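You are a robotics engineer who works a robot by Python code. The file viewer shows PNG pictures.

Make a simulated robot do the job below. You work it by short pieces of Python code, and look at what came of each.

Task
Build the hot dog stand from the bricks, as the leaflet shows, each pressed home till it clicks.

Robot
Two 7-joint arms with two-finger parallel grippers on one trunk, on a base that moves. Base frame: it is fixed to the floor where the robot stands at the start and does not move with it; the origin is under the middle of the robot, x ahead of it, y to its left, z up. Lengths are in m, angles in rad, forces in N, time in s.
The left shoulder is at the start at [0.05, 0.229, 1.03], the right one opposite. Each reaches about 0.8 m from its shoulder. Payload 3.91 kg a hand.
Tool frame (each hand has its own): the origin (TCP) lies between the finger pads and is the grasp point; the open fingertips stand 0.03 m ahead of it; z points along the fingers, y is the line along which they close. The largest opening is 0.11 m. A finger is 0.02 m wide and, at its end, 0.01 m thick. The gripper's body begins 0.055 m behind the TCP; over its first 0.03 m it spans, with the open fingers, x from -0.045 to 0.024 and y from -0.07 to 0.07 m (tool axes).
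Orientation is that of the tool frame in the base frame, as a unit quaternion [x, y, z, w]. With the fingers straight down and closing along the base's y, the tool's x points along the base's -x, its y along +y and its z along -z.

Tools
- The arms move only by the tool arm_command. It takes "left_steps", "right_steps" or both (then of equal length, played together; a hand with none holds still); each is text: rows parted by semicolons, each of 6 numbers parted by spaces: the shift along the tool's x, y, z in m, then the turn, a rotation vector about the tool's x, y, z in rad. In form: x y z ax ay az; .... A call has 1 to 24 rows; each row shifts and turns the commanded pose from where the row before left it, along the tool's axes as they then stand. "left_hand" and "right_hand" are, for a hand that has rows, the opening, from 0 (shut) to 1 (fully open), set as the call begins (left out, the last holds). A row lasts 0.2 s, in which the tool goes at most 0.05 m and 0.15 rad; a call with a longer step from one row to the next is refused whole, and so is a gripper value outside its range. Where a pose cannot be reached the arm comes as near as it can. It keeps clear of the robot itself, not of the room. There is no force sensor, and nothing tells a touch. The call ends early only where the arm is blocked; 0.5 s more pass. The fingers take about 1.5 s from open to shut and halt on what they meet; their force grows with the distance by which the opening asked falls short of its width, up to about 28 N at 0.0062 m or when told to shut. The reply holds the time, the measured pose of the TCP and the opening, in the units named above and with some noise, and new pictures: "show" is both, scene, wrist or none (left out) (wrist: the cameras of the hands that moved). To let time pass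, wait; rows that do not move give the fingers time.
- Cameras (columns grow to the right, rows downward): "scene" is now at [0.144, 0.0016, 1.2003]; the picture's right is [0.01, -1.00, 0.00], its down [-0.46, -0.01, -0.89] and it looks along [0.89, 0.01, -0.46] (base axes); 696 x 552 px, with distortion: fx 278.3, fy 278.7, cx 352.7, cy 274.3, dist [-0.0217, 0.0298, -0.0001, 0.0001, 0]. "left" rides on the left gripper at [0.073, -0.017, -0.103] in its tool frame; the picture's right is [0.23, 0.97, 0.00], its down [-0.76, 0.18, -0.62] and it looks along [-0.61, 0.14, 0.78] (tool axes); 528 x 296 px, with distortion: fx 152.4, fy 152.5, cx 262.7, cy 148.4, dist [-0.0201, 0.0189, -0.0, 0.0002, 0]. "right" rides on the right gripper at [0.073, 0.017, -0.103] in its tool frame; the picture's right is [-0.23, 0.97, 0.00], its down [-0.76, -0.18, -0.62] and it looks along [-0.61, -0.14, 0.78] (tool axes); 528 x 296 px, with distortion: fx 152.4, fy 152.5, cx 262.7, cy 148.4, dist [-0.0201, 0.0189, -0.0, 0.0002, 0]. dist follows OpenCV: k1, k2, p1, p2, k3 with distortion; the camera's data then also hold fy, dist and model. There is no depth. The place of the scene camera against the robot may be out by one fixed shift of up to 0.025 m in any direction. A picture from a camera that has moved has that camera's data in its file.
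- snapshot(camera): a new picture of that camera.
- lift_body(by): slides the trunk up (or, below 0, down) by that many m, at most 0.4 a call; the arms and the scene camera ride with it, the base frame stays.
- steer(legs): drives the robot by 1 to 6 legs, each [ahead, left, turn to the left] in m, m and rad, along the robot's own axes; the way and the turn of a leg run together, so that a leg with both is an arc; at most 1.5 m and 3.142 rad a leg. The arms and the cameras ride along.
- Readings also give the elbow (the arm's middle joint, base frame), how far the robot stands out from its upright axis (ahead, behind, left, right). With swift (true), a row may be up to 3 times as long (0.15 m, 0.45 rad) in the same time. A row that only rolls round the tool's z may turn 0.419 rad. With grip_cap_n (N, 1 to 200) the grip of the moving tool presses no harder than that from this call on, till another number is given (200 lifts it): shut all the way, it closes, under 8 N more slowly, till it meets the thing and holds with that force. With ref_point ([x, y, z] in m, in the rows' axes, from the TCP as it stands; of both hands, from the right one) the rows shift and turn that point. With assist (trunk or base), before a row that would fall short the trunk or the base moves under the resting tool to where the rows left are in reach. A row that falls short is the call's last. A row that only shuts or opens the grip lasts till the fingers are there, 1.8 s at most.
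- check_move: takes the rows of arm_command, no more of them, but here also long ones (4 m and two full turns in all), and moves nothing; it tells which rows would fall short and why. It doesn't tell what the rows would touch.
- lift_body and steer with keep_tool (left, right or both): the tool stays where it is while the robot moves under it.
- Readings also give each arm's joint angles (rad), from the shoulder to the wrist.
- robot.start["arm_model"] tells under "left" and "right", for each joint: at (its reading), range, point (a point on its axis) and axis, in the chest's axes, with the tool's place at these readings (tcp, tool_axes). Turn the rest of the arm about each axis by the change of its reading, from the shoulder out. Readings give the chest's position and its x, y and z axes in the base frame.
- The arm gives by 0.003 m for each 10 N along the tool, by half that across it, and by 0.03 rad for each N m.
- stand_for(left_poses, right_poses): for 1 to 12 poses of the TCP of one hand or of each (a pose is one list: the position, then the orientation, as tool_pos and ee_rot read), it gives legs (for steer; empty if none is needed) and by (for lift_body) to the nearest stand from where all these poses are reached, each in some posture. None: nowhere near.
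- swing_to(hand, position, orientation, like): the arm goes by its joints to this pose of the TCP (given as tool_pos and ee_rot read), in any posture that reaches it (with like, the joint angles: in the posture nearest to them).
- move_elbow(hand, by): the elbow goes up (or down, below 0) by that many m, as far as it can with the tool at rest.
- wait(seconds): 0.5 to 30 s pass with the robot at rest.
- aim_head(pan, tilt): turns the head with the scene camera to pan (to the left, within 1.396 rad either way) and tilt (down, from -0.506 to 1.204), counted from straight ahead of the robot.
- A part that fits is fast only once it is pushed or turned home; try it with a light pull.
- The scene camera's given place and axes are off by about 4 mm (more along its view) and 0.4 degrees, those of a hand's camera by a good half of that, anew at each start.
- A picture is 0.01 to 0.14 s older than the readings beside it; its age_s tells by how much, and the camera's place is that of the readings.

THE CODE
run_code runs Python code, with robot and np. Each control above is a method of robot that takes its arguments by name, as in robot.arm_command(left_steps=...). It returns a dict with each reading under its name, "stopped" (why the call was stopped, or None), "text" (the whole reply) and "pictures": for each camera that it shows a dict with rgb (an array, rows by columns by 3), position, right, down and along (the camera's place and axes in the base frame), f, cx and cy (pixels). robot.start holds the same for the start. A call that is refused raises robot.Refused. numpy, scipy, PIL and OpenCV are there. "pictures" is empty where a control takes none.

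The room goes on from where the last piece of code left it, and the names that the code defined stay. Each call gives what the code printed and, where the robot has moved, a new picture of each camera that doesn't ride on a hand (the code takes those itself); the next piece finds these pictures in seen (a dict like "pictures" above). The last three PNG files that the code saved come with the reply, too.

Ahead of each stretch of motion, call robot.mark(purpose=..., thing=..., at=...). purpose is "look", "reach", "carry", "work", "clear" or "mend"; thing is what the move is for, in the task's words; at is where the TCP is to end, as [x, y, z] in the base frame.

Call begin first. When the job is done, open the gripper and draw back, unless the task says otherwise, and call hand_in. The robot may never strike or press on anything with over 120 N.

Request:
begin()

```text
The code runs in /workdir/runs/start0.
time: 0.0
left_tool_pos: [0.4183, 0.3217, 1.06]
left_ee_rot: [0.0, 1.0, 0.0, 0.0]
left_opening: 0.11
left_joint angles: [-0.377, 2.32, 0.616, 1.672, 2.265, -1.6, 0.485]
left_elbow: [0.1477, 0.4463, 1.2278]
right_tool_pos: [0.4057, -0.0947, 0.9801]
right_ee_rot: [-0.001, 1.0, 0.0, 0.001]
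right_opening: 0.11
right_joint angles: [1.742, 0.534, -1.323, 1.826, -1.335, 1.854, -1.799]
right_elbow: [0.3214, -0.3675, 1.0793]
trunk travel left (down, up): [-0.25, 0.253]
robot x, y, heading: [0.003, -0.0013, -0.002]
stands out: [0.464, 0.295, 0.522, 0.433]
chest position: [0.0001, 0.0002, 1.0301]
chest axes: [[1.0, 0.0, 0.0], [0.0, 1.0, 0.0], [0.0, 0.0, 1.0]]
head pan, tilt: [0.014, 0.476]
at 0 s; pictures: scene
```

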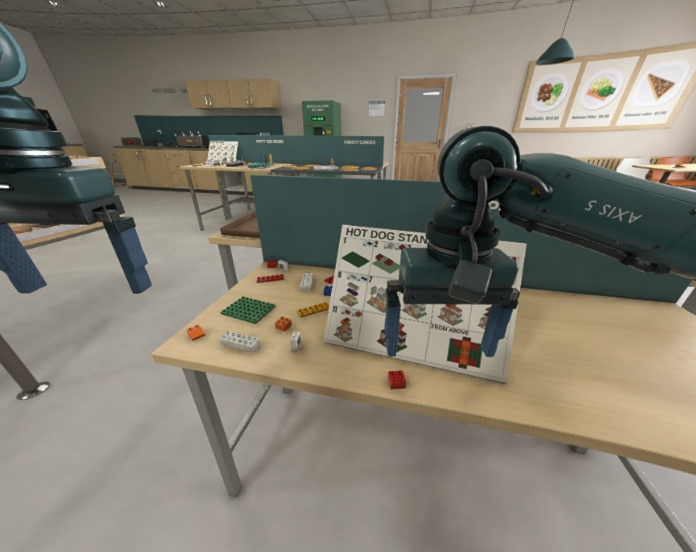

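```python
import json
print({k:v for k,v in robot.start.items() if k not in ('pictures','text')})
from PIL import Image
def save(p,name,scale=2,crop=None):
    im=Image.fromarray(p['rgb'] if isinstance(p,dict) else p)
    if crop: im=im.crop(crop)
    im=im.resize((int(im.width*scale),int(im.height*scale)),Image.LANCZOS)
    im.save(name)
for c in ['scene','left','right']:
    r=robot.snapshot(camera=c)
    p=r['pictures'][c]
    print(c,{k:v for k,v in p.items() if k!='rgb'})
    save(p,c+'.png',2)
```

```text
{'stopped': None, 'time': 0.0, 'left_tool_pos': [0.4183, 0.3217, 1.06], 'left_ee_rot': [0.0, 1.0, 0.0, 0.0], 'left_opening': 0.11, 'left_joint angles': [-0.377, 2.32, 0.616, 1.672, 2.265, -1.6, 0.485], 'left_elbow': [0.1477, 0.4463, 1.2278], 'right_tool_pos': [0.4057, -0.0947, 0.9801], 'right_ee_rot': [-0.001, 1.0, 0.0, 0.001], 'right_opening': 0.11, 'right_joint angles': [1.742, 0.534, -1.323, 1.826, -1.335, 1.854, -1.799], 'right_elbow': [0.3214, -0.3675, 1.0793], 'trunk travel left (down, up)': [-0.25, 0.253], 'robot x, y, heading': [0.003, -0.0013, -0.002], 'stands out': [0.464, 0.295, 0.522, 0.433], 'chest position': [0.0001, 0.0002, 1.0301], 'chest axes': [[1.0, 0.0, 0.0], [0.0, 1.0, 0.0], [0.0, 0.0, 1.0]], 'head pan, tilt': [0.014, 0.476], 'arm_model': {'left': {'at': [-0.37612, 2.32024, 0.6168, 1.67168, 2.26474, -1.60047, 0.4859], 'range': [[-1.15192, 2.96706], [-0.40143, 2.56563], [-2.56563, 2.56563], [0.03491, 2.51327], [-2.86234, 2.86234], [-2.00713, 2.00713], [-3.00197, 3.00197]], 'point': [[0.05, 0.1646, 0.0], [0.05, 0.229, 0.0], [0.0733, 0.2971, 0.0589], [0.1459, 0.4481, 0.1983], [0.2376, 0.4171, 0.214], [0.418, 0.3221, 0.2201], [0.418, 0.3221, 0.1651]], 'axis': [[0.0, -1.0, 0.0], [0.9301, 0.0, -0.3674], [-0.2503, -0.7321, -0.6336], [0.3186, 0.5557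, -0.7679], [-0.8844, 0.4658, -0.03], [-0.4659, -0.8848, -0.0007], [-0.0006, -0.0005, 1.0]], 'slides': [False, False, False, False, False, False, False], 'tcp': [0.4181, 0.3222, 0.0301], 'tool_axes': [[-1.0, -0.0012, -0.0006], [-0.0012, 1.0, 0.0005], [0.0006, 0.0005, -1.0]]}, 'right': {'at': [1.74219, 0.53459, -1.32244, 1.82492, -1.33553, 1.85371, -1.79891], 'range': [[-1.15192, 2.96706], [-0.40143, 2.56563], [-2.56563, 2.56563], [0.03491, 2.51327], [-2.86234, 2.86234], [-2.00713, 2.00713], [-3.00197, 3.00197]], 'point': [[0.05, -0.1646, 0.0], [0.05, -0.229, 0.0], [0.1288, -0.2764, 0.0137], [0.3217, -0.3703, 0.052], [0.3612, -0.2862, 0.0833], [0.4056, -0.0954, 0.1402], [0.4056, -0.0954, 0.0852]], 'axis': [[0.0, -1.0, 0.0], [0.1706, 0.0, -0.9853], [0.8478, -0.5096, 0.1468], [-0.2888, -0.2114, 0.9338], [0.2174, 0.9353, 0.279], [-0.974, 0.2265, -0.0003], [0.0003, -0.0002, -1.0]], 'slides': [False, False, False, False, False, False, False], 'tcp': [0.4056, -0.0954, -0.0498], 'tool_axes': [[-1.0, 0.0004, -0.0003], [0.0004, 1.0, -0.0002], [0.0003, -0.0002, -1.0]]}}}
scene {'position': array([0.144 , 0.0016, 1.2003]), 'right': array([ 0.0138, -0.9999,  0.    ]), 'down': array([-0.458 , -0.0063, -0.8889]), 'along': array([ 0.8888,  0.0122, -0.4581]), 'f': 278.3, 'cx': 352.7, 'cy': 274.3, 'fy': 278.7, 'dist': array([-0.0217,  0.0298, -0.0001,  0.0001,  0.    ]), 'model': 'radial', 'age_s': 0.028}
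left {'position': array([0.3441, 0.3052, 1.1624]), 'right': array([-0.2274,  0.9738,  0.0011]), 'down': array([0.7614, 0.1772, 0.6236]), 'along': array([ 0.6071,  0.1425, -0.7817]), 'f': 152.4, 'cx': 262.7, 'cy': 148.4, 'fy': 152.5, 'dist': array([-0.0201,  0.0189, -0.    ,  0.0002,  0.    ]), 'model': 'radial', 'age_s': 0.035}
right {'position': array([ 0.3323, -0.0779,  1.0831]), 'right': array([0.2271, 0.9739, 0.0011]), 'down': array([ 0.7611, -0.1782,  0.6238]), 'along': array([ 0.6076, -0.1407, -0.7817]), 'f': 152.4, 'cx': 262.7, 'cy': 148.4, 'fy': 152.5, 'dist': array([-0.0201,  0.0189, -0.    ,  0.0002,  0.    ]), 'model': 'radial', 'age_s': 0.025}
at 0 s; pictures: scene.png, left.png, right.png
```

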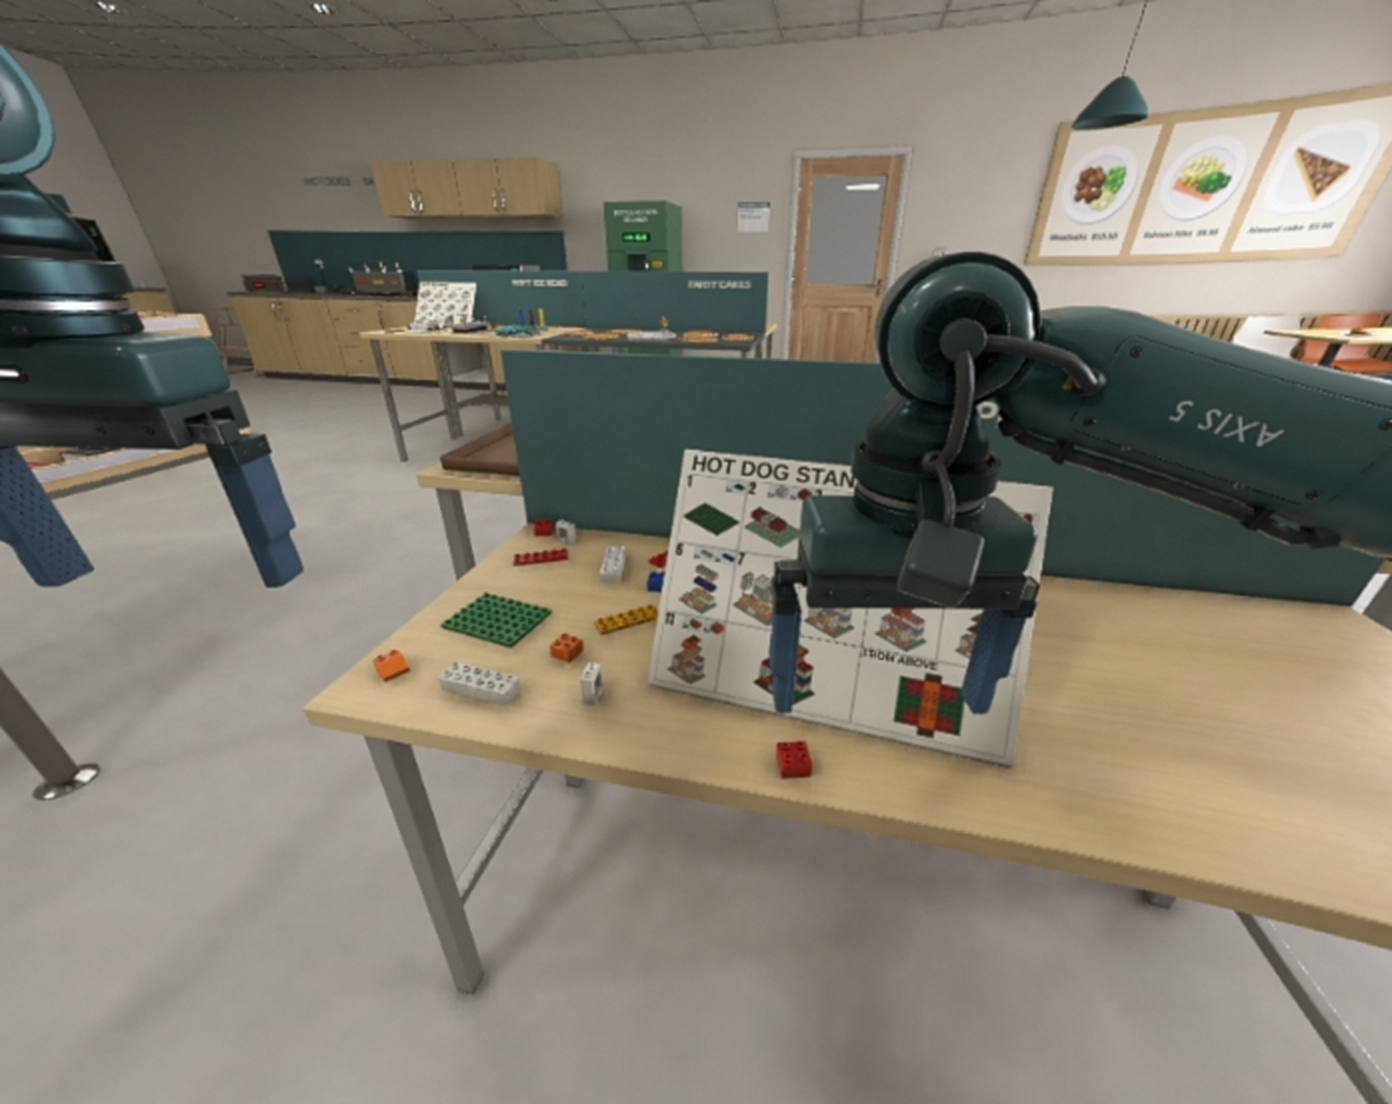

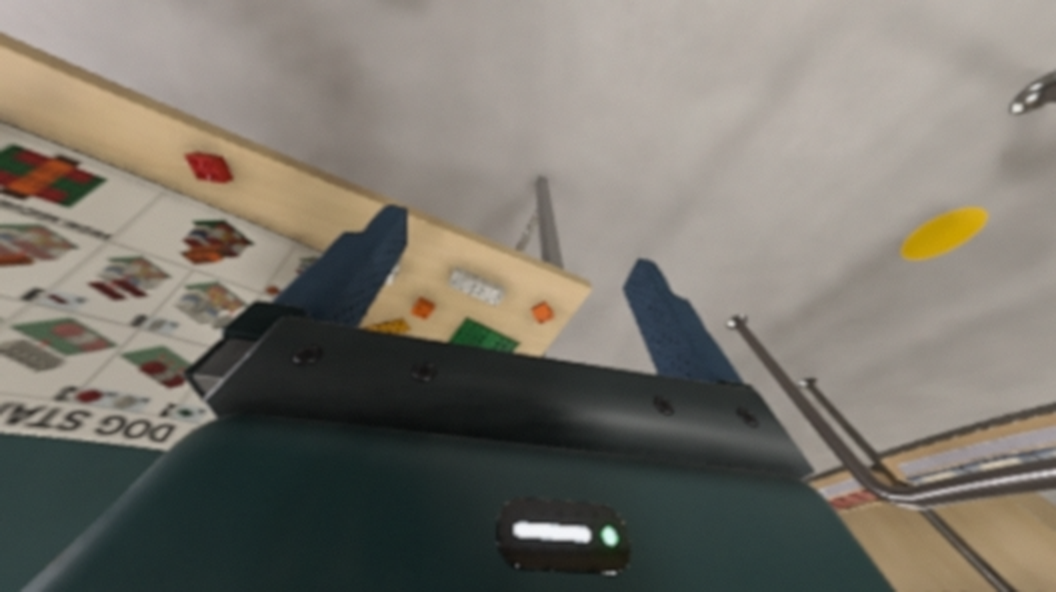

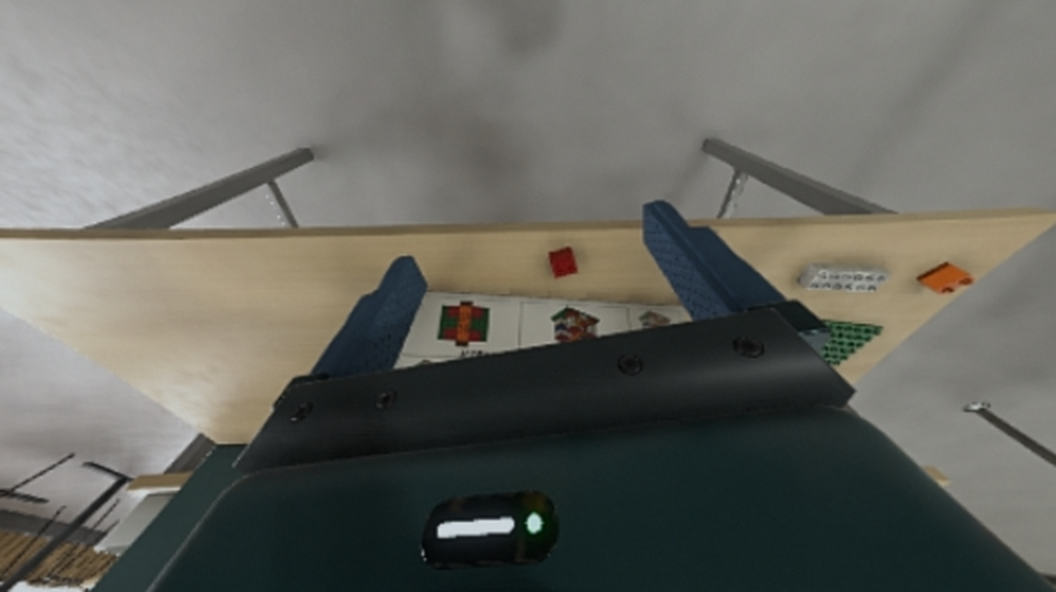

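```python
import cv2
from scipy.spatial.transform import Rotation as Rot
np.set_printoptions(precision=4,suppress=True,linewidth=150)
def K_(p): return np.array([[p['f'],0,p['cx']],[0,p.get('fy',p['f']),p['cy']],[0,0,1.]])
def Rc(p): return np.stack([p['right'],p['down'],p['along']],1)
def ray(p,uv):
    uv=np.asarray(uv,float).reshape(-1,1,2)
    n=cv2.undistortPointsIter(uv,K_(p),np.asarray(p['dist'],float),None,None,(cv2.TERM_CRITERIA_COUNT|cv2.TERM_CRITERIA_EPS,50,1e-9)).reshape(-1,2)
    d=np.c_[n,np.ones(len(n))]@Rc(p).T
    d/=np.linalg.norm(d,axis=1,keepdims=True)
    return d
def onz(p,uv,z):
    d=ray(p,uv); o=np.asarray(p['position'])
    r=o+d*((z-o[2])/d[:,2])[:,None]
    return r[0] if len(r)==1 else r
def proj(p,X):
    X=np.asarray(X,float).reshape(-1,3)
    c=(X-p['position'])@Rc(p)
    x=c[:,0]/c[:,2];y=c[:,1]/c[:,2]
    k1,k2,p1,p2,k3=p['dist'];r2=x*x+y*y
    s=1+k1*r2+k2*r2*r2+k3*r2**3
    xd=x*s+2*p1*x*y+p2*(r2+2*x*x); yd=y*s+p1*(r2+2*y*y)+2*p2*x*y
    return np.c_[p['f']*xd+p['cx'],p['fy']*yd+p['cy']]
def tri(obs):
    A=np.zeros((3,3));b=np.zeros(3)
    for p,uv in obs:
        d=ray(p,uv)[0];M=np.eye(3)-np.outer(d,d);A+=M;b+=M@p['position']
    X=np.linalg.solve(A,b)
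    return X,[proj(p,X)[0]-np.array(uv) for p,uv in obs]
S0=robot.snapshot(camera='scene')['pictures']['scene'];L0=robot.snapshot(camera='left')['pictures']['left'];R0=robot.snapshot(camera='right')['pictures']['right']
print(tri([(S0,(397,379)),(L0,(104.5,83)),(R0,(281.5,131))]))
print(tri([(S0,(152.5,355)),(L0,(295,143)),(R0,(527,105))]))
print(tri([(S0,(195.5,332)),(L0,(271,156)),(R0,(472,139))]))
save(S0,'a.png',5,(140,240,360,380))
save(S0,'b.png',5,(310,210,540,400))
```

```text
(array([ 0.5567, -0.0804,  0.7374]), [array([-2.1754,  2.5006]), array([-1.6327,  0.7641]), array([-0.7829,  0.781 ])])
(array([0.6359, 0.4911, 0.7208]), [array([-1.9882,  2.2936]), array([-0.6124, -0.2254]), array([0.0562, 2.4891])])
(array([0.7023, 0.4185, 0.7384]), [array([-1.8458,  1.5573]), array([-0.6469,  0.0705]), array([-0.5302,  1.3543])])
at 0 s; pictures: a.png, b.png
```

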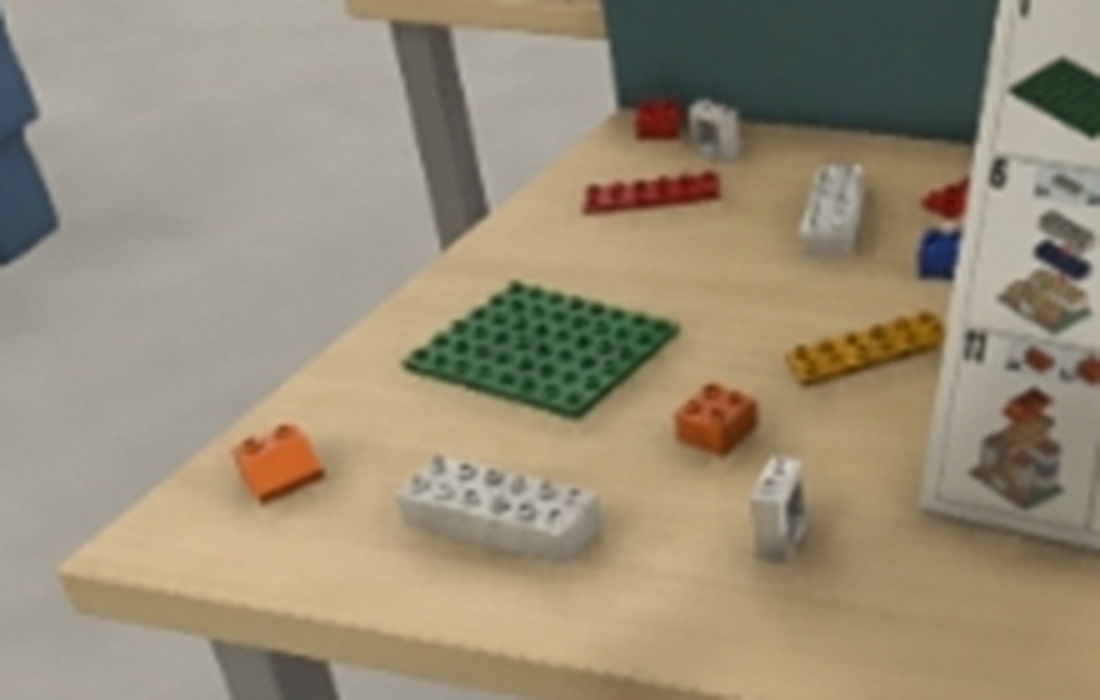

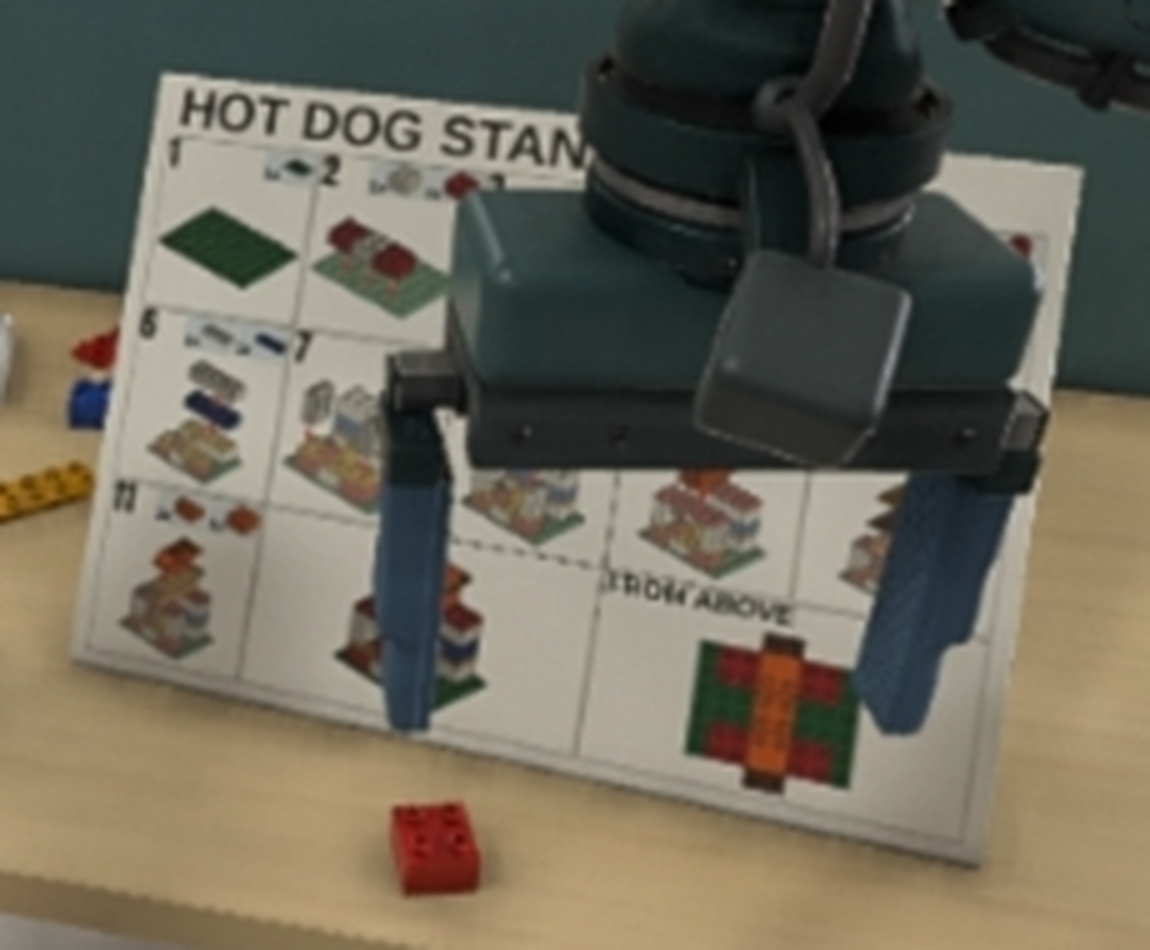

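```python
zt=0.72
for n,uv in dict(corner=(152.5,355),edgeR=(695,460),edgeM=(400,402),back=(264,262),backR=(677,303),lbl=(324,342),lbr=(505,383),pl1=(221,312.5),pl2=(243,297),pl3=(276,305),pl4=(255.5,323),red=(271,267),win=(283,271)).items():
    print(n,onz(S0,uv,zt))
print(tri([(S0,(505,383)),(R0,(165,144))]))
a=onz(S0,(324,342),zt);b=onz(S0,(505,383),zt)
print(np.linalg.norm(a-b), np.arctan2((a-b)[0],(a-b)[1]))
# top corners: rectangle
from scipy.optimize import least_squares
u=(b-a)/np.linalg.norm(b-a); n=np.array([-u[1],u[0],0])
def f(x):
    v=n*x[0]+np.array([0,0,x[1]])
    return (proj(S0,[a+v,b+v])-np.array([[342,225],[526.5,243.5]])).ravel()
s=least_squares(f,[0.1,0.2]);print(s.x,s.fun,n)
```

```text
corner [0.6442 0.4922 0.72  ]
edgeR [ 0.4337 -0.5437  0.72  ]
edgeM [ 0.5211 -0.0877  0.72  ]
back [1.1815 0.3821 0.72  ]
backR [ 0.8967 -0.9871  0.72  ]
lbl [0.6967 0.0828 0.72  ]
lbr [ 0.5712 -0.3198  0.72  ]
pl1 [0.8219 0.404  0.72  ]
pl2 [0.9096 0.3699 0.72  ]
pl3 [0.8646 0.2499 0.72  ]
pl4 [0.7728 0.2843 0.72  ]
red [1.1346 0.3401 0.72  ]
win [1.0999 0.2839 0.72  ]
(array([ 0.3946, -0.1905,  0.9413]), [array([  7.6348, -13.1369]), array([  9.5439, -14.9681])])
0.42164794472903544 0.30204313166138297
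[0.1437 0.2665] [-0.581  -0.0825 -0.5467 -0.086 ] [ 0.9547 -0.2975  0.    ]
at 0 s; pictures: none, as the robot has not moved
```

```python
r=robot.snapshot(camera='right'); print(r.keys()); print(r['text'])
P=[]
for i in range(8):
    r=robot.snapshot(camera='right'); P.append(np.r_[r['pictures']['right']['position'],r['pictures']['right']['along']])
print(np.array(P))
ims=[robot.snapshot(camera='scene')['pictures']['scene']['rgb'].astype(float) for i in range(3)]
print(np.std(ims[0]-ims[1]),np.std(ims[1]-ims[2]))
print([m for m in dir(robot) if not m.startswith('_')])
import os,time; print(os.cpu_count())
```

```text
dict_keys(['stopped', 'text', 'taken', 'pictures'])
taken
[[ 0.3323 -0.0779  1.0831  0.6076 -0.1407 -0.7817]
 [ 0.3323 -0.0779  1.0831  0.6076 -0.1407 -0.7817]
 [ 0.3323 -0.0779  1.0831  0.6076 -0.1407 -0.7817]
 [ 0.3323 -0.0779  1.0831  0.6076 -0.1407 -0.7817]
 [ 0.3323 -0.0779  1.0831  0.6076 -0.1407 -0.7817]
 [ 0.3323 -0.0779  1.0831  0.6076 -0.1407 -0.7817]
 [ 0.3323 -0.0779  1.0831  0.6076 -0.1407 -0.7817]
 [ 0.3323 -0.0779  1.0831  0.6076 -0.1407 -0.7817]]
1.082623975971215 1.083547414027881
['Refused', 'start']
2
at 0 s; pictures: none, as the robot has not moved
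```

```python
from scipy.spatial.transform import Slerp
import pickle
ST=dict(robot.start)
CMD={}
LOG=[]
def upd(r):
    for k,v in r.items():
        if k not in('pictures',): ST[k]=v
    if r.get('stopped'): print('STOPPED:',r['stopped'])
    return r
def meas(h): return np.array(ST[h+'_tool_pos'],float),Rot.from_quat(ST[h+'_ee_rot']).as_matrix()
def resync(h=None):
    for k in ([h] if h else ['left','right']): CMD[k]=meas(k)
resync()
def Rz(a): return Rot.from_rotvec([0,0,a]).as_matrix()
RD=np.diag([-1.,1,-1])
def down(yaw=0,pitch=0,roll=0):
    # yaw about base z; pitch>0 tips the fingers forward (away from the camera side)
    return Rz(yaw)@Rot.from_rotvec([0,-pitch,0]).as_matrix()@Rot.from_rotvec([roll,0,0]).as_matrix()@RD
def dense(p0,R0,wps,blend=0.03):
    P=[np.array(p0,float)]+[np.array(w[0],float) for w in wps]; Rs=[R0]+[w[1] for w in wps]
    pts=[];rr=[]
    for i in range(len(P)-1):
        sl=Slerp([0,1],Rot.from_matrix([Rs[i],Rs[i+1]])); t=np.linspace(0,1,200,endpoint=False)
        pts.append(P[i]+t[:,None]*(P[i+1]-P[i])); rr.append(sl(t).as_matrix())
    pts=np.vstack(pts+[P[-1][None]]); rr=np.vstack(rr+[Rs[-1][None]])
    for i in range(1,len(P)-1):
        l0=np.linalg.norm(P[i]-P[i-1]);l1=np.linalg.norm(P[i+1]-P[i])
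        if min(l0,l1)<1e-4 or blend<=0: continue
        a=int(200*min(0.45,blend/l0));b=int(200*min(0.45,blend/l1))
        if a<1 or b<1: continue
        A=pts[200*i-a].copy();B=pts[200*i+b].copy()
        t=np.r_[np.linspace(0,.5,a,endpoint=False),np.linspace(.5,1,b+1)][:,None]
        pts[200*i-a:200*i+b+1]=(1-t)**2*A+2*t*(1-t)*P[i]+t*t*B
    return pts,rr
def plan(p0,R0,wps,v=0.042,w=0.135,n=None,blend=0.03,ease=True):
    pts,rr=dense(p0,R0,wps,blend)
    dp=np.linalg.norm(np.diff(pts,axis=0),axis=1)
    da=Rot.from_matrix(np.einsum('nji,njk->nik',rr[:-1],rr[1:])).magnitude()
    s=np.r_[0,np.cumsum(np.maximum(dp/v,da/w)+1e-9)]
    if n is None: n=max(1,int(np.ceil(s[-1]+(1.0 if ease and s[-1]>1 else 0))))
    wt=np.ones(n)
    if ease and n>=3: wt[0]=wt[-1]=0.5
    tt=np.cumsum(wt)/wt.sum()*s[-1]
    idx=np.interp(tt,s,np.arange(len(s)))
    out=[]
    for x in idx:
        i=min(int(x),len(s)-2);f=x-i
        out.append((pts[i]*(1-f)+pts[i+1]*f, rr[i]@Rot.from_rotvec(f*Rot.from_matrix(rr[i].T@rr[i+1]).as_rotvec()).as_matrix()))
    return out
def torows(p,R,seq):
    rows=[]
    for q,Q in seq:
        rows.append(np.r_[R.T@(q-p),Rot.from_matrix(R.T@Q).as_rotvec()]); p,R=q,Q
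    return rows
def txt(rows): return '; '.join(' '.join('%.6f'%x for x in r) for r in rows)
def play(seqs,grip={},show='none',**kw):
    n=max(len(s) for s in seqs.values())
    for h in seqs: seqs[h]=seqs[h]+[seqs[h][-1]]*(n-len(seqs[h]))
    for i in range(0,n,24):
        a={}
        for h,s in seqs.items():
            a[h+'_steps']=txt(torows(*CMD[h],s[i:i+24]))
            if h in grip and grip[h] is not None: a[h+'_hand']=float(np.clip(grip[h]/0.11,0,1))
        if i+24>=n and show!='none': a['show']=show
        r=upd(robot.arm_command(**a,**kw))
        for h,s in seqs.items(): CMD[h]=s[i:i+24][-1]
        if r['stopped']:
            print(r['text']); break
    for h in seqs:
        p,R=meas(h)
        print(h,'at',p,'err mm',np.round((p-CMD[h][0])*1e3,1),'rot mrad',np.round(Rot.from_matrix(R@CMD[h][1].T).as_rotvec()*1e3,0),'open',ST[h+'_opening'],'t',ST['time'])
    return r
def go(h,wps,grip=None,show='none',v=0.042,w=0.135,n=None,blend=0.03,hold=0,ease=True,**kw):
    seq=plan(*CMD[h],wps,v,w,n,blend,ease); seq+=[seq[-1]]*hold
    return play({h:seq},{h:grip},show,**kw)
def go2(wl,wr,gl=None,gr=None,show='none',**kw):
    n=max(len(plan(*CMD['left'],wl)),len(plan(*CMD['right'],wr)))
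    return play({'left':plan(*CMD['left'],wl,n=n),'right':plan(*CMD['right'],wr,n=n)},{'left':gl,'right':gr},show,**kw)
def chk(h,wps,frm=None):
    rows=torows(*CMD[h],[(np.array(w[0],float),w[1]) for w in wps])
    r=robot.check_move(**{h+'_steps':txt(rows)}); print(r['text']); return r
def snap(c,n=4):
    ps=[robot.snapshot(camera=c)['pictures'][c] for i in range(n)]
    p=dict(ps[-1]); p['rgb']=np.clip(np.mean([q['rgb'].astype(np.float32) for q in ps],0)+.5,0,255).astype(np.uint8)
    p['st']={k:v for k,v in ST.items() if k not in('text','arm_model')}; p['cam']=c; p['cmd']={k:(v[0].copy(),v[1].copy()) for k,v in CMD.items()}
    LOG.append(p); p['id']=len(LOG)-1
    return p
chk('right',[((0.36,-0.40,1.08),down())])
chk('left',[((0.38,0.38,1.08),down())])
robot.mark(purpose='look',thing='leaflet',at=[0.36,-0.40,1.08])
r=go2([((0.38,0.38,1.08),down())],[((0.36,-0.40,1.08),down())])
print(r['text'])
```

```text
every row is in reach
every row is in reach
left at [0.3801 0.3796 1.0803] err mm [ 0.1 -0.4  0.3] rot mrad [0. 0. 0.] open 0.11 t 2.5
right at [ 0.3589 -0.4008  1.0801] err mm [-1.1 -0.8  0.1] rot mrad [ 2. -2.  2.] open 0.11 t 2.5
time: 2.5
left_tool_pos: [0.3801, 0.3796, 1.0803]
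left_ee_rot: [0.0, 1.0, 0.0, 0.0]
left_opening: 0.11
left_joint angles: [-0.204, 2.164, 0.546, 1.689, 2.192, -1.754, 0.405]
left_elbow: [0.104, 0.4823, 1.202]
right_tool_pos: [0.3589, -0.4008, 1.0801]
right_ee_rot: [-0.001, 1.0, 0.001, 0.001]
right_opening: 0.11
right_joint angles: [2.642, 1.22, -2.082, 1.721, -1.147, 2.019, -2.635]
right_elbow: [0.1149, -0.5173, 1.1361]
left joints allow a turn about the tool's z of: [3.491, -2.793]
right joints allow a turn about the tool's z of: [5.585, -0.349]
trunk travel left (down, up): [-0.25, 0.253]
robot x, y, heading: [0.003, -0.0013, -0.002]
stands out: [0.424, 0.295, 0.552, 0.579]
chest position: [0.0004, -0.0, 1.0298]
chest axes: [[1.0, 0.0, 0.0], [0.0, 1.0, 0.0], [0.0, 0.0, 1.0]]
head pan, tilt: [0.014, 0.476]
at 2 s; pictures: scene
```

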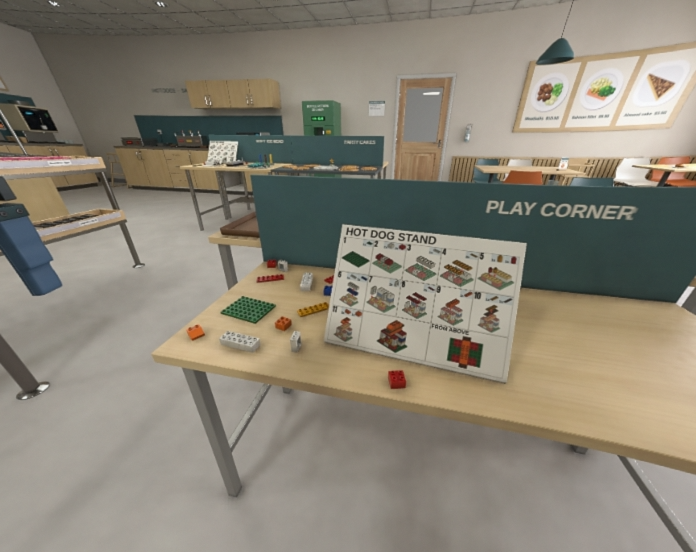

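```python
S1=snap('scene',8);L1=snap('left');R1=snap('right')
def rect(p,corners,W=1680,H=1200):
    # corners: tl,tr,br,bl pixel; warp through undistorted rays
    n=cv2.undistortPoints(np.array(corners,float).reshape(-1,1,2),K_(p),p['dist']).reshape(-1,2)
    Hm=cv2.getPerspectiveTransform(np.float32([[0,0],[W,0],[W,H],[0,H]]),n.astype(np.float32))
    g=np.stack(np.meshgrid(np.arange(W),np.arange(H)),-1).reshape(-1,2).astype(float)
    q=np.c_[g,np.ones(len(g))]@Hm.T; q/=q[:,2:]
    uv=proj(p,q@Rc(p).T+p['position']).reshape(H,W,2).astype(np.float32)
    return cv2.remap(p['rgb'],uv[...,0],uv[...,1],cv2.INTER_LANCZOS4)
Image.fromarray(rect(S1,[(342,224.5),(526,243),(505,382),(324,341)],1400,1000)).save('a.png')
save(L1,'left.png');save(R1,'right.png')
```

```text
at 2 s; pictures: a.png, left.png, right.png
```

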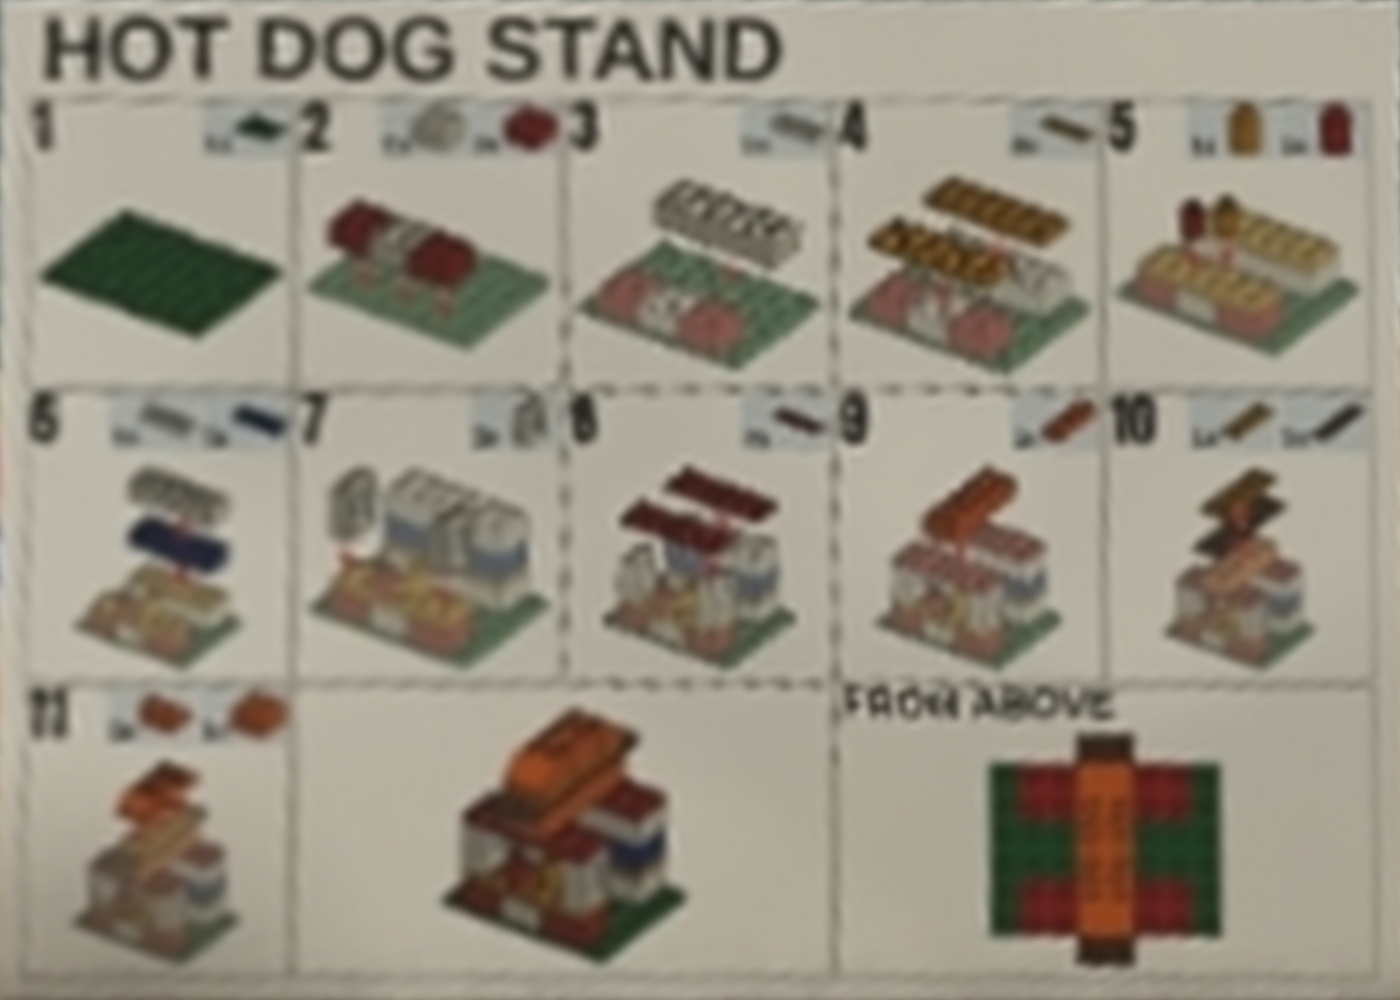

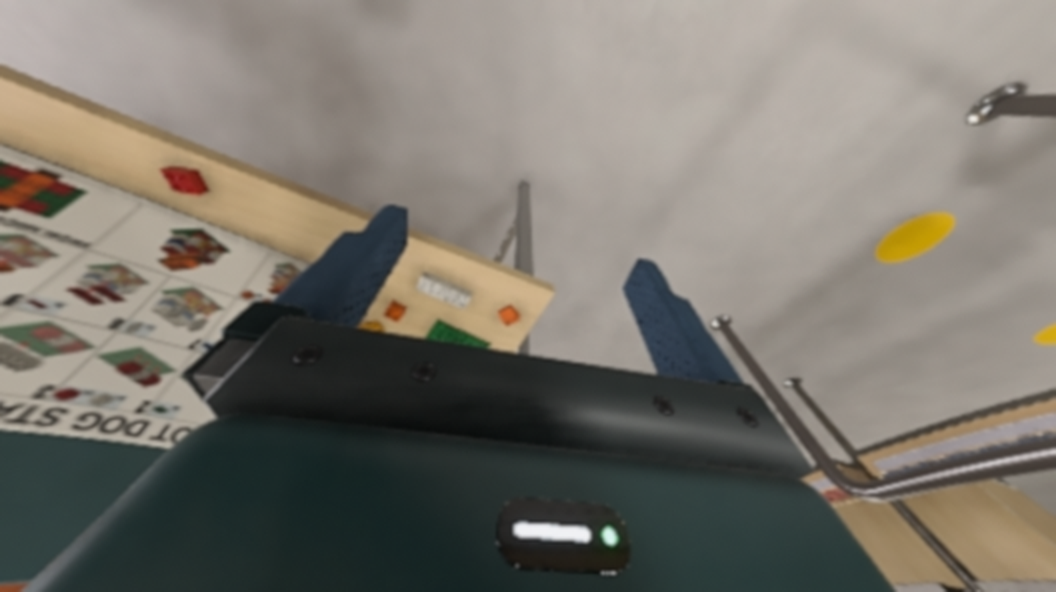

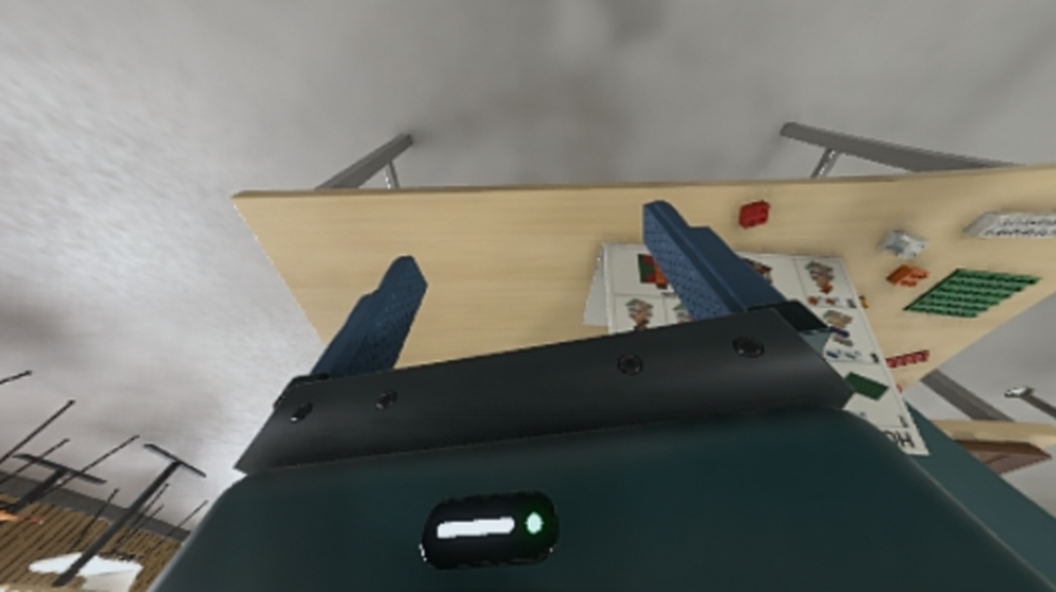

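```python
robot.mark(purpose='look',thing='leaflet',at=[0.506,-0.488,0.92])
r=upd(robot.steer(legs=[[0.269,0.033,-0.28]])); print(r['text'])
S2=snap('scene',6);L2=snap('left');R2=snap('right')
r=upd(robot.lift_body(by=-0.16)); print(r['text'])
resync()
S3=snap('scene',12);L3=snap('left');R3=snap('right')
save(S2,'a.png',2);save(L2,'left.png');save(L3,'right.png')
```

```text
time: 4.5
left_tool_pos: [0.739, 0.2555, 1.0801]
left_ee_rot: [0.138, 0.99, -0.001, 0.0]
left_opening: 0.11
left_joint angles: [-0.206, 2.166, 0.546, 1.688, 2.192, -1.754, 0.405]
left_elbow: [0.5026, 0.4267, 1.2025]
right_tool_pos: [0.5059, -0.489, 1.0811]
right_ee_rot: [0.14, 0.99, 0.0, 0.001]
right_opening: 0.11
right_joint angles: [2.641, 1.22, -2.08, 1.721, -1.147, 2.019, -2.634]
right_elbow: [0.2416, -0.5276, 1.1319]
trunk travel left (down, up): [-0.249, 0.254]
robot x, y, heading: [0.2691, -0.0073, -0.28]
stands out: [0.424, 0.295, 0.552, 0.579]
chest position: [0.2693, -0.0045, 1.029]
chest axes: [[0.9613, -0.2756, 0.0003], [0.2756, 0.9613, 0.0], [-0.0003, 0.0001, 1.0]]
head pan, tilt: [0.014, 0.476]
time: 7.0
left_tool_pos: [0.7395, 0.2556, 0.9208]
left_ee_rot: [0.139, 0.99, -0.001, 0.0]
left_opening: 0.11
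left_joint angles: [-0.206, 2.164, 0.545, 1.693, 2.192, -1.749, 0.407]
left_elbow: [0.5038, 0.4272, 1.0458]
right_tool_pos: [0.5066, -0.4878, 0.9197]
right_ee_rot: [0.14, 0.99, 0.0, 0.001]
right_opening: 0.11
right_joint angles: [2.637, 1.222, -2.079, 1.724, -1.148, 2.018, -2.632]
right_elbow: [0.2422, -0.5312, 0.9713]
trunk travel left (down, up): [-0.089, 0.414]
robot x, y, heading: [0.2733, -0.0049, -0.279]
stands out: [0.425, 0.295, 0.552, 0.58]
chest position: [0.2692, -0.0042, 0.8715]
chest axes: [[0.9612, -0.2758, -0.0001], [0.2758, 0.9612, 0.0], [0.0001, 0.0, 1.0]]
head pan, tilt: [0.014, 0.476]
at 7 s; pictures: scene, a.png, left.png, right.png
```

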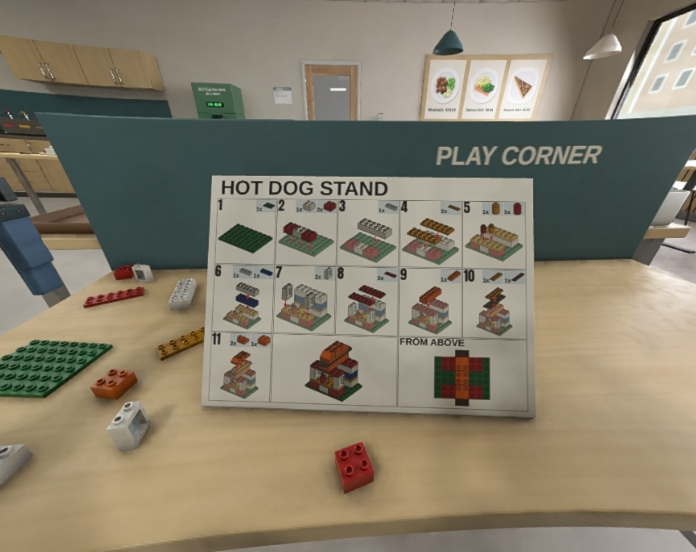

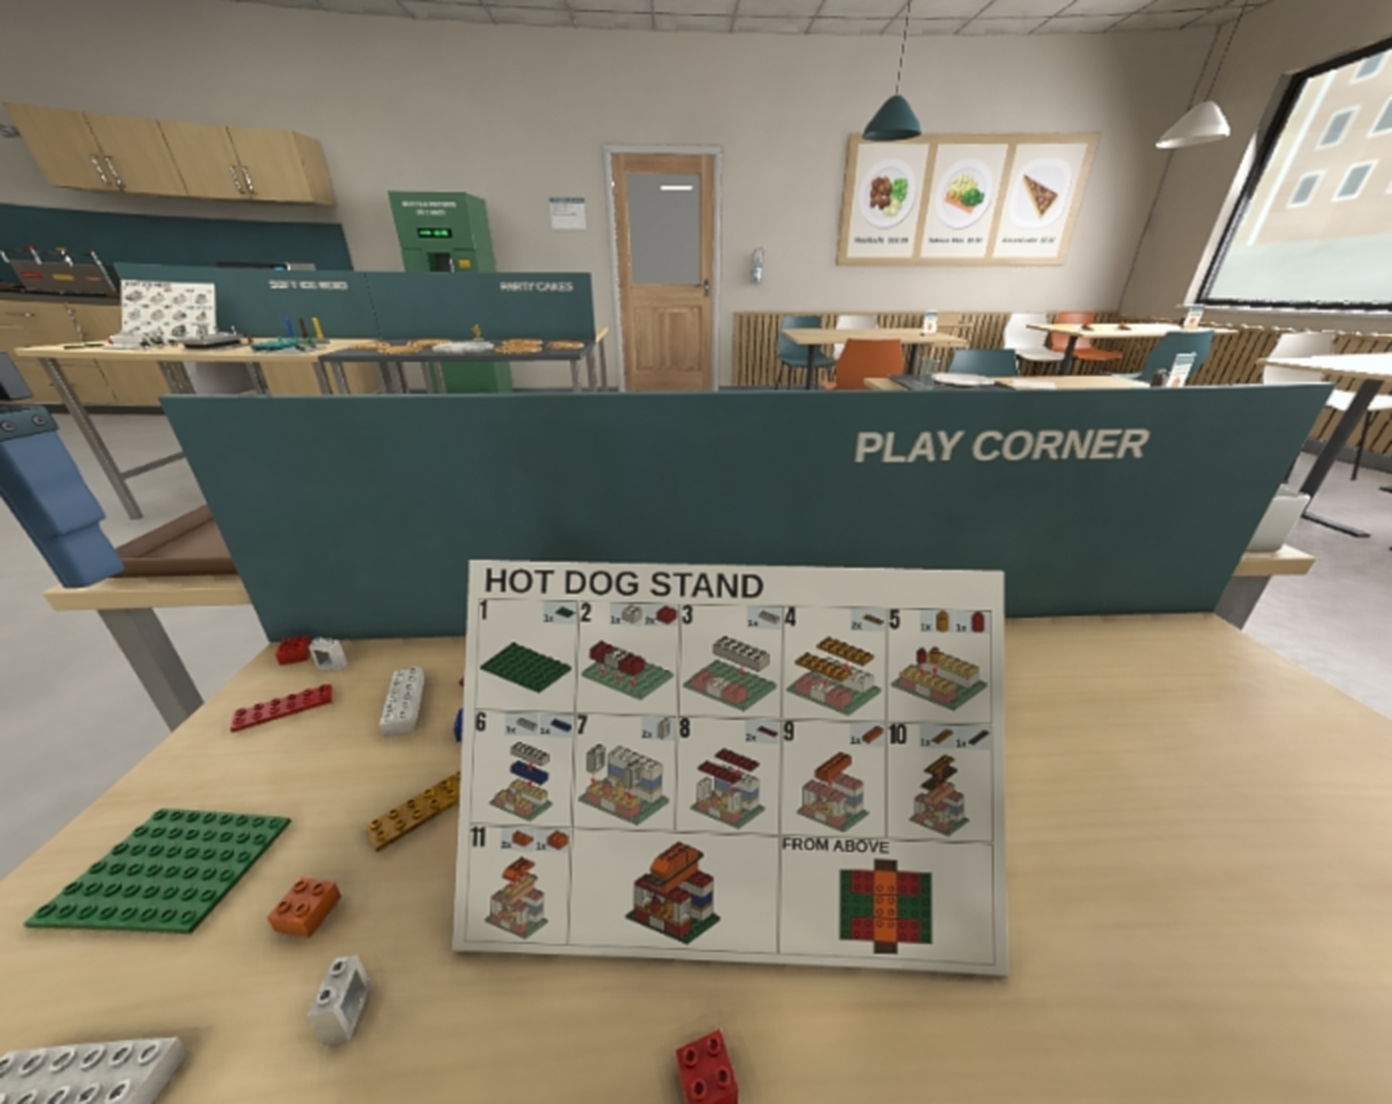

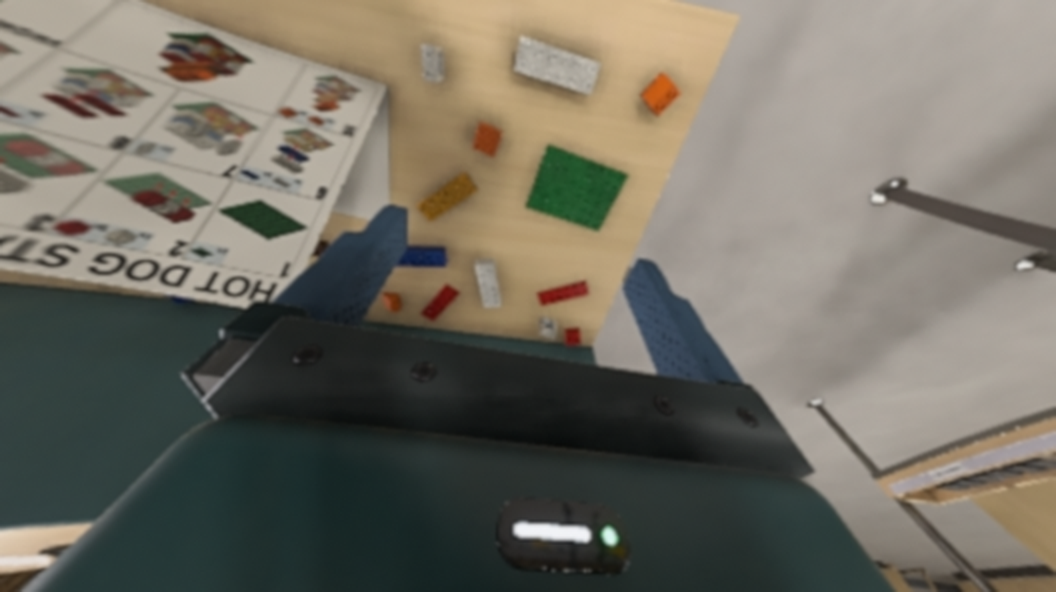

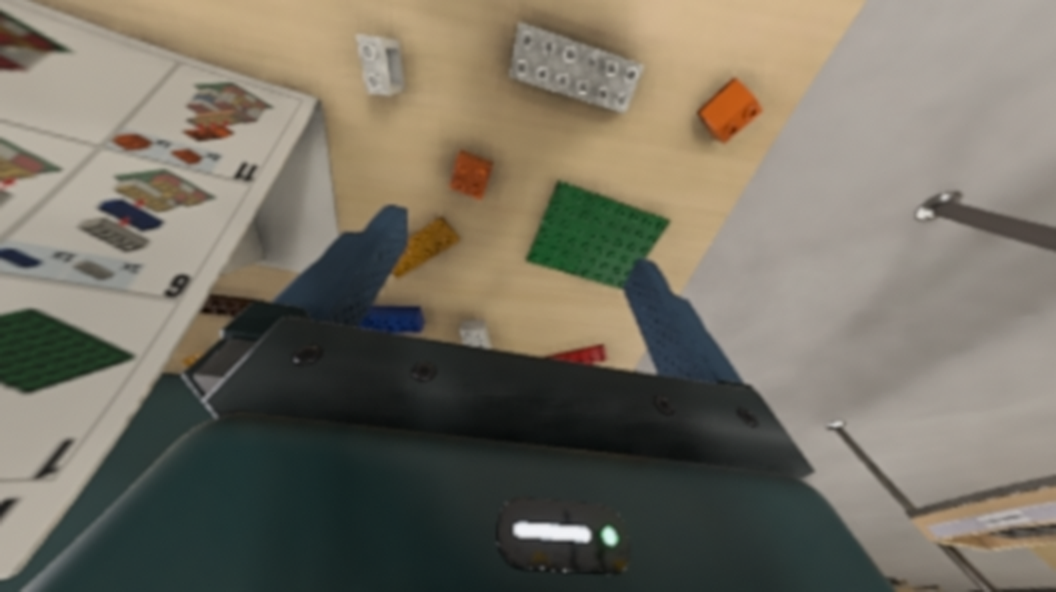

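```python
LF=rect(S3,[(212,175.5),(533,178.5),(535,417),(202,405)],2520,1800)
def sharp(im,s=5,a=0.9,g=1.0):
    f=im.astype(np.float32); f=f+a*(f-cv2.GaussianBlur(f,(0,0),s)); f=np.clip(f*1.2,0,255)
    return (255*(f/255)**g).astype(np.uint8)
LS=sharp(LF,7,0.9,0.8)
Image.fromarray(LS[160:1250,20:1530]).save('a.png')
Image.fromarray(LS[160:1250,1000:2510]).save('b.png')
Image.fromarray(LS[1200:1800,20:2300]).resize((1900,500),Image.LANCZOS).save('c.png')
```

```text
at 7 s; pictures: a.png, b.png, c.png
```

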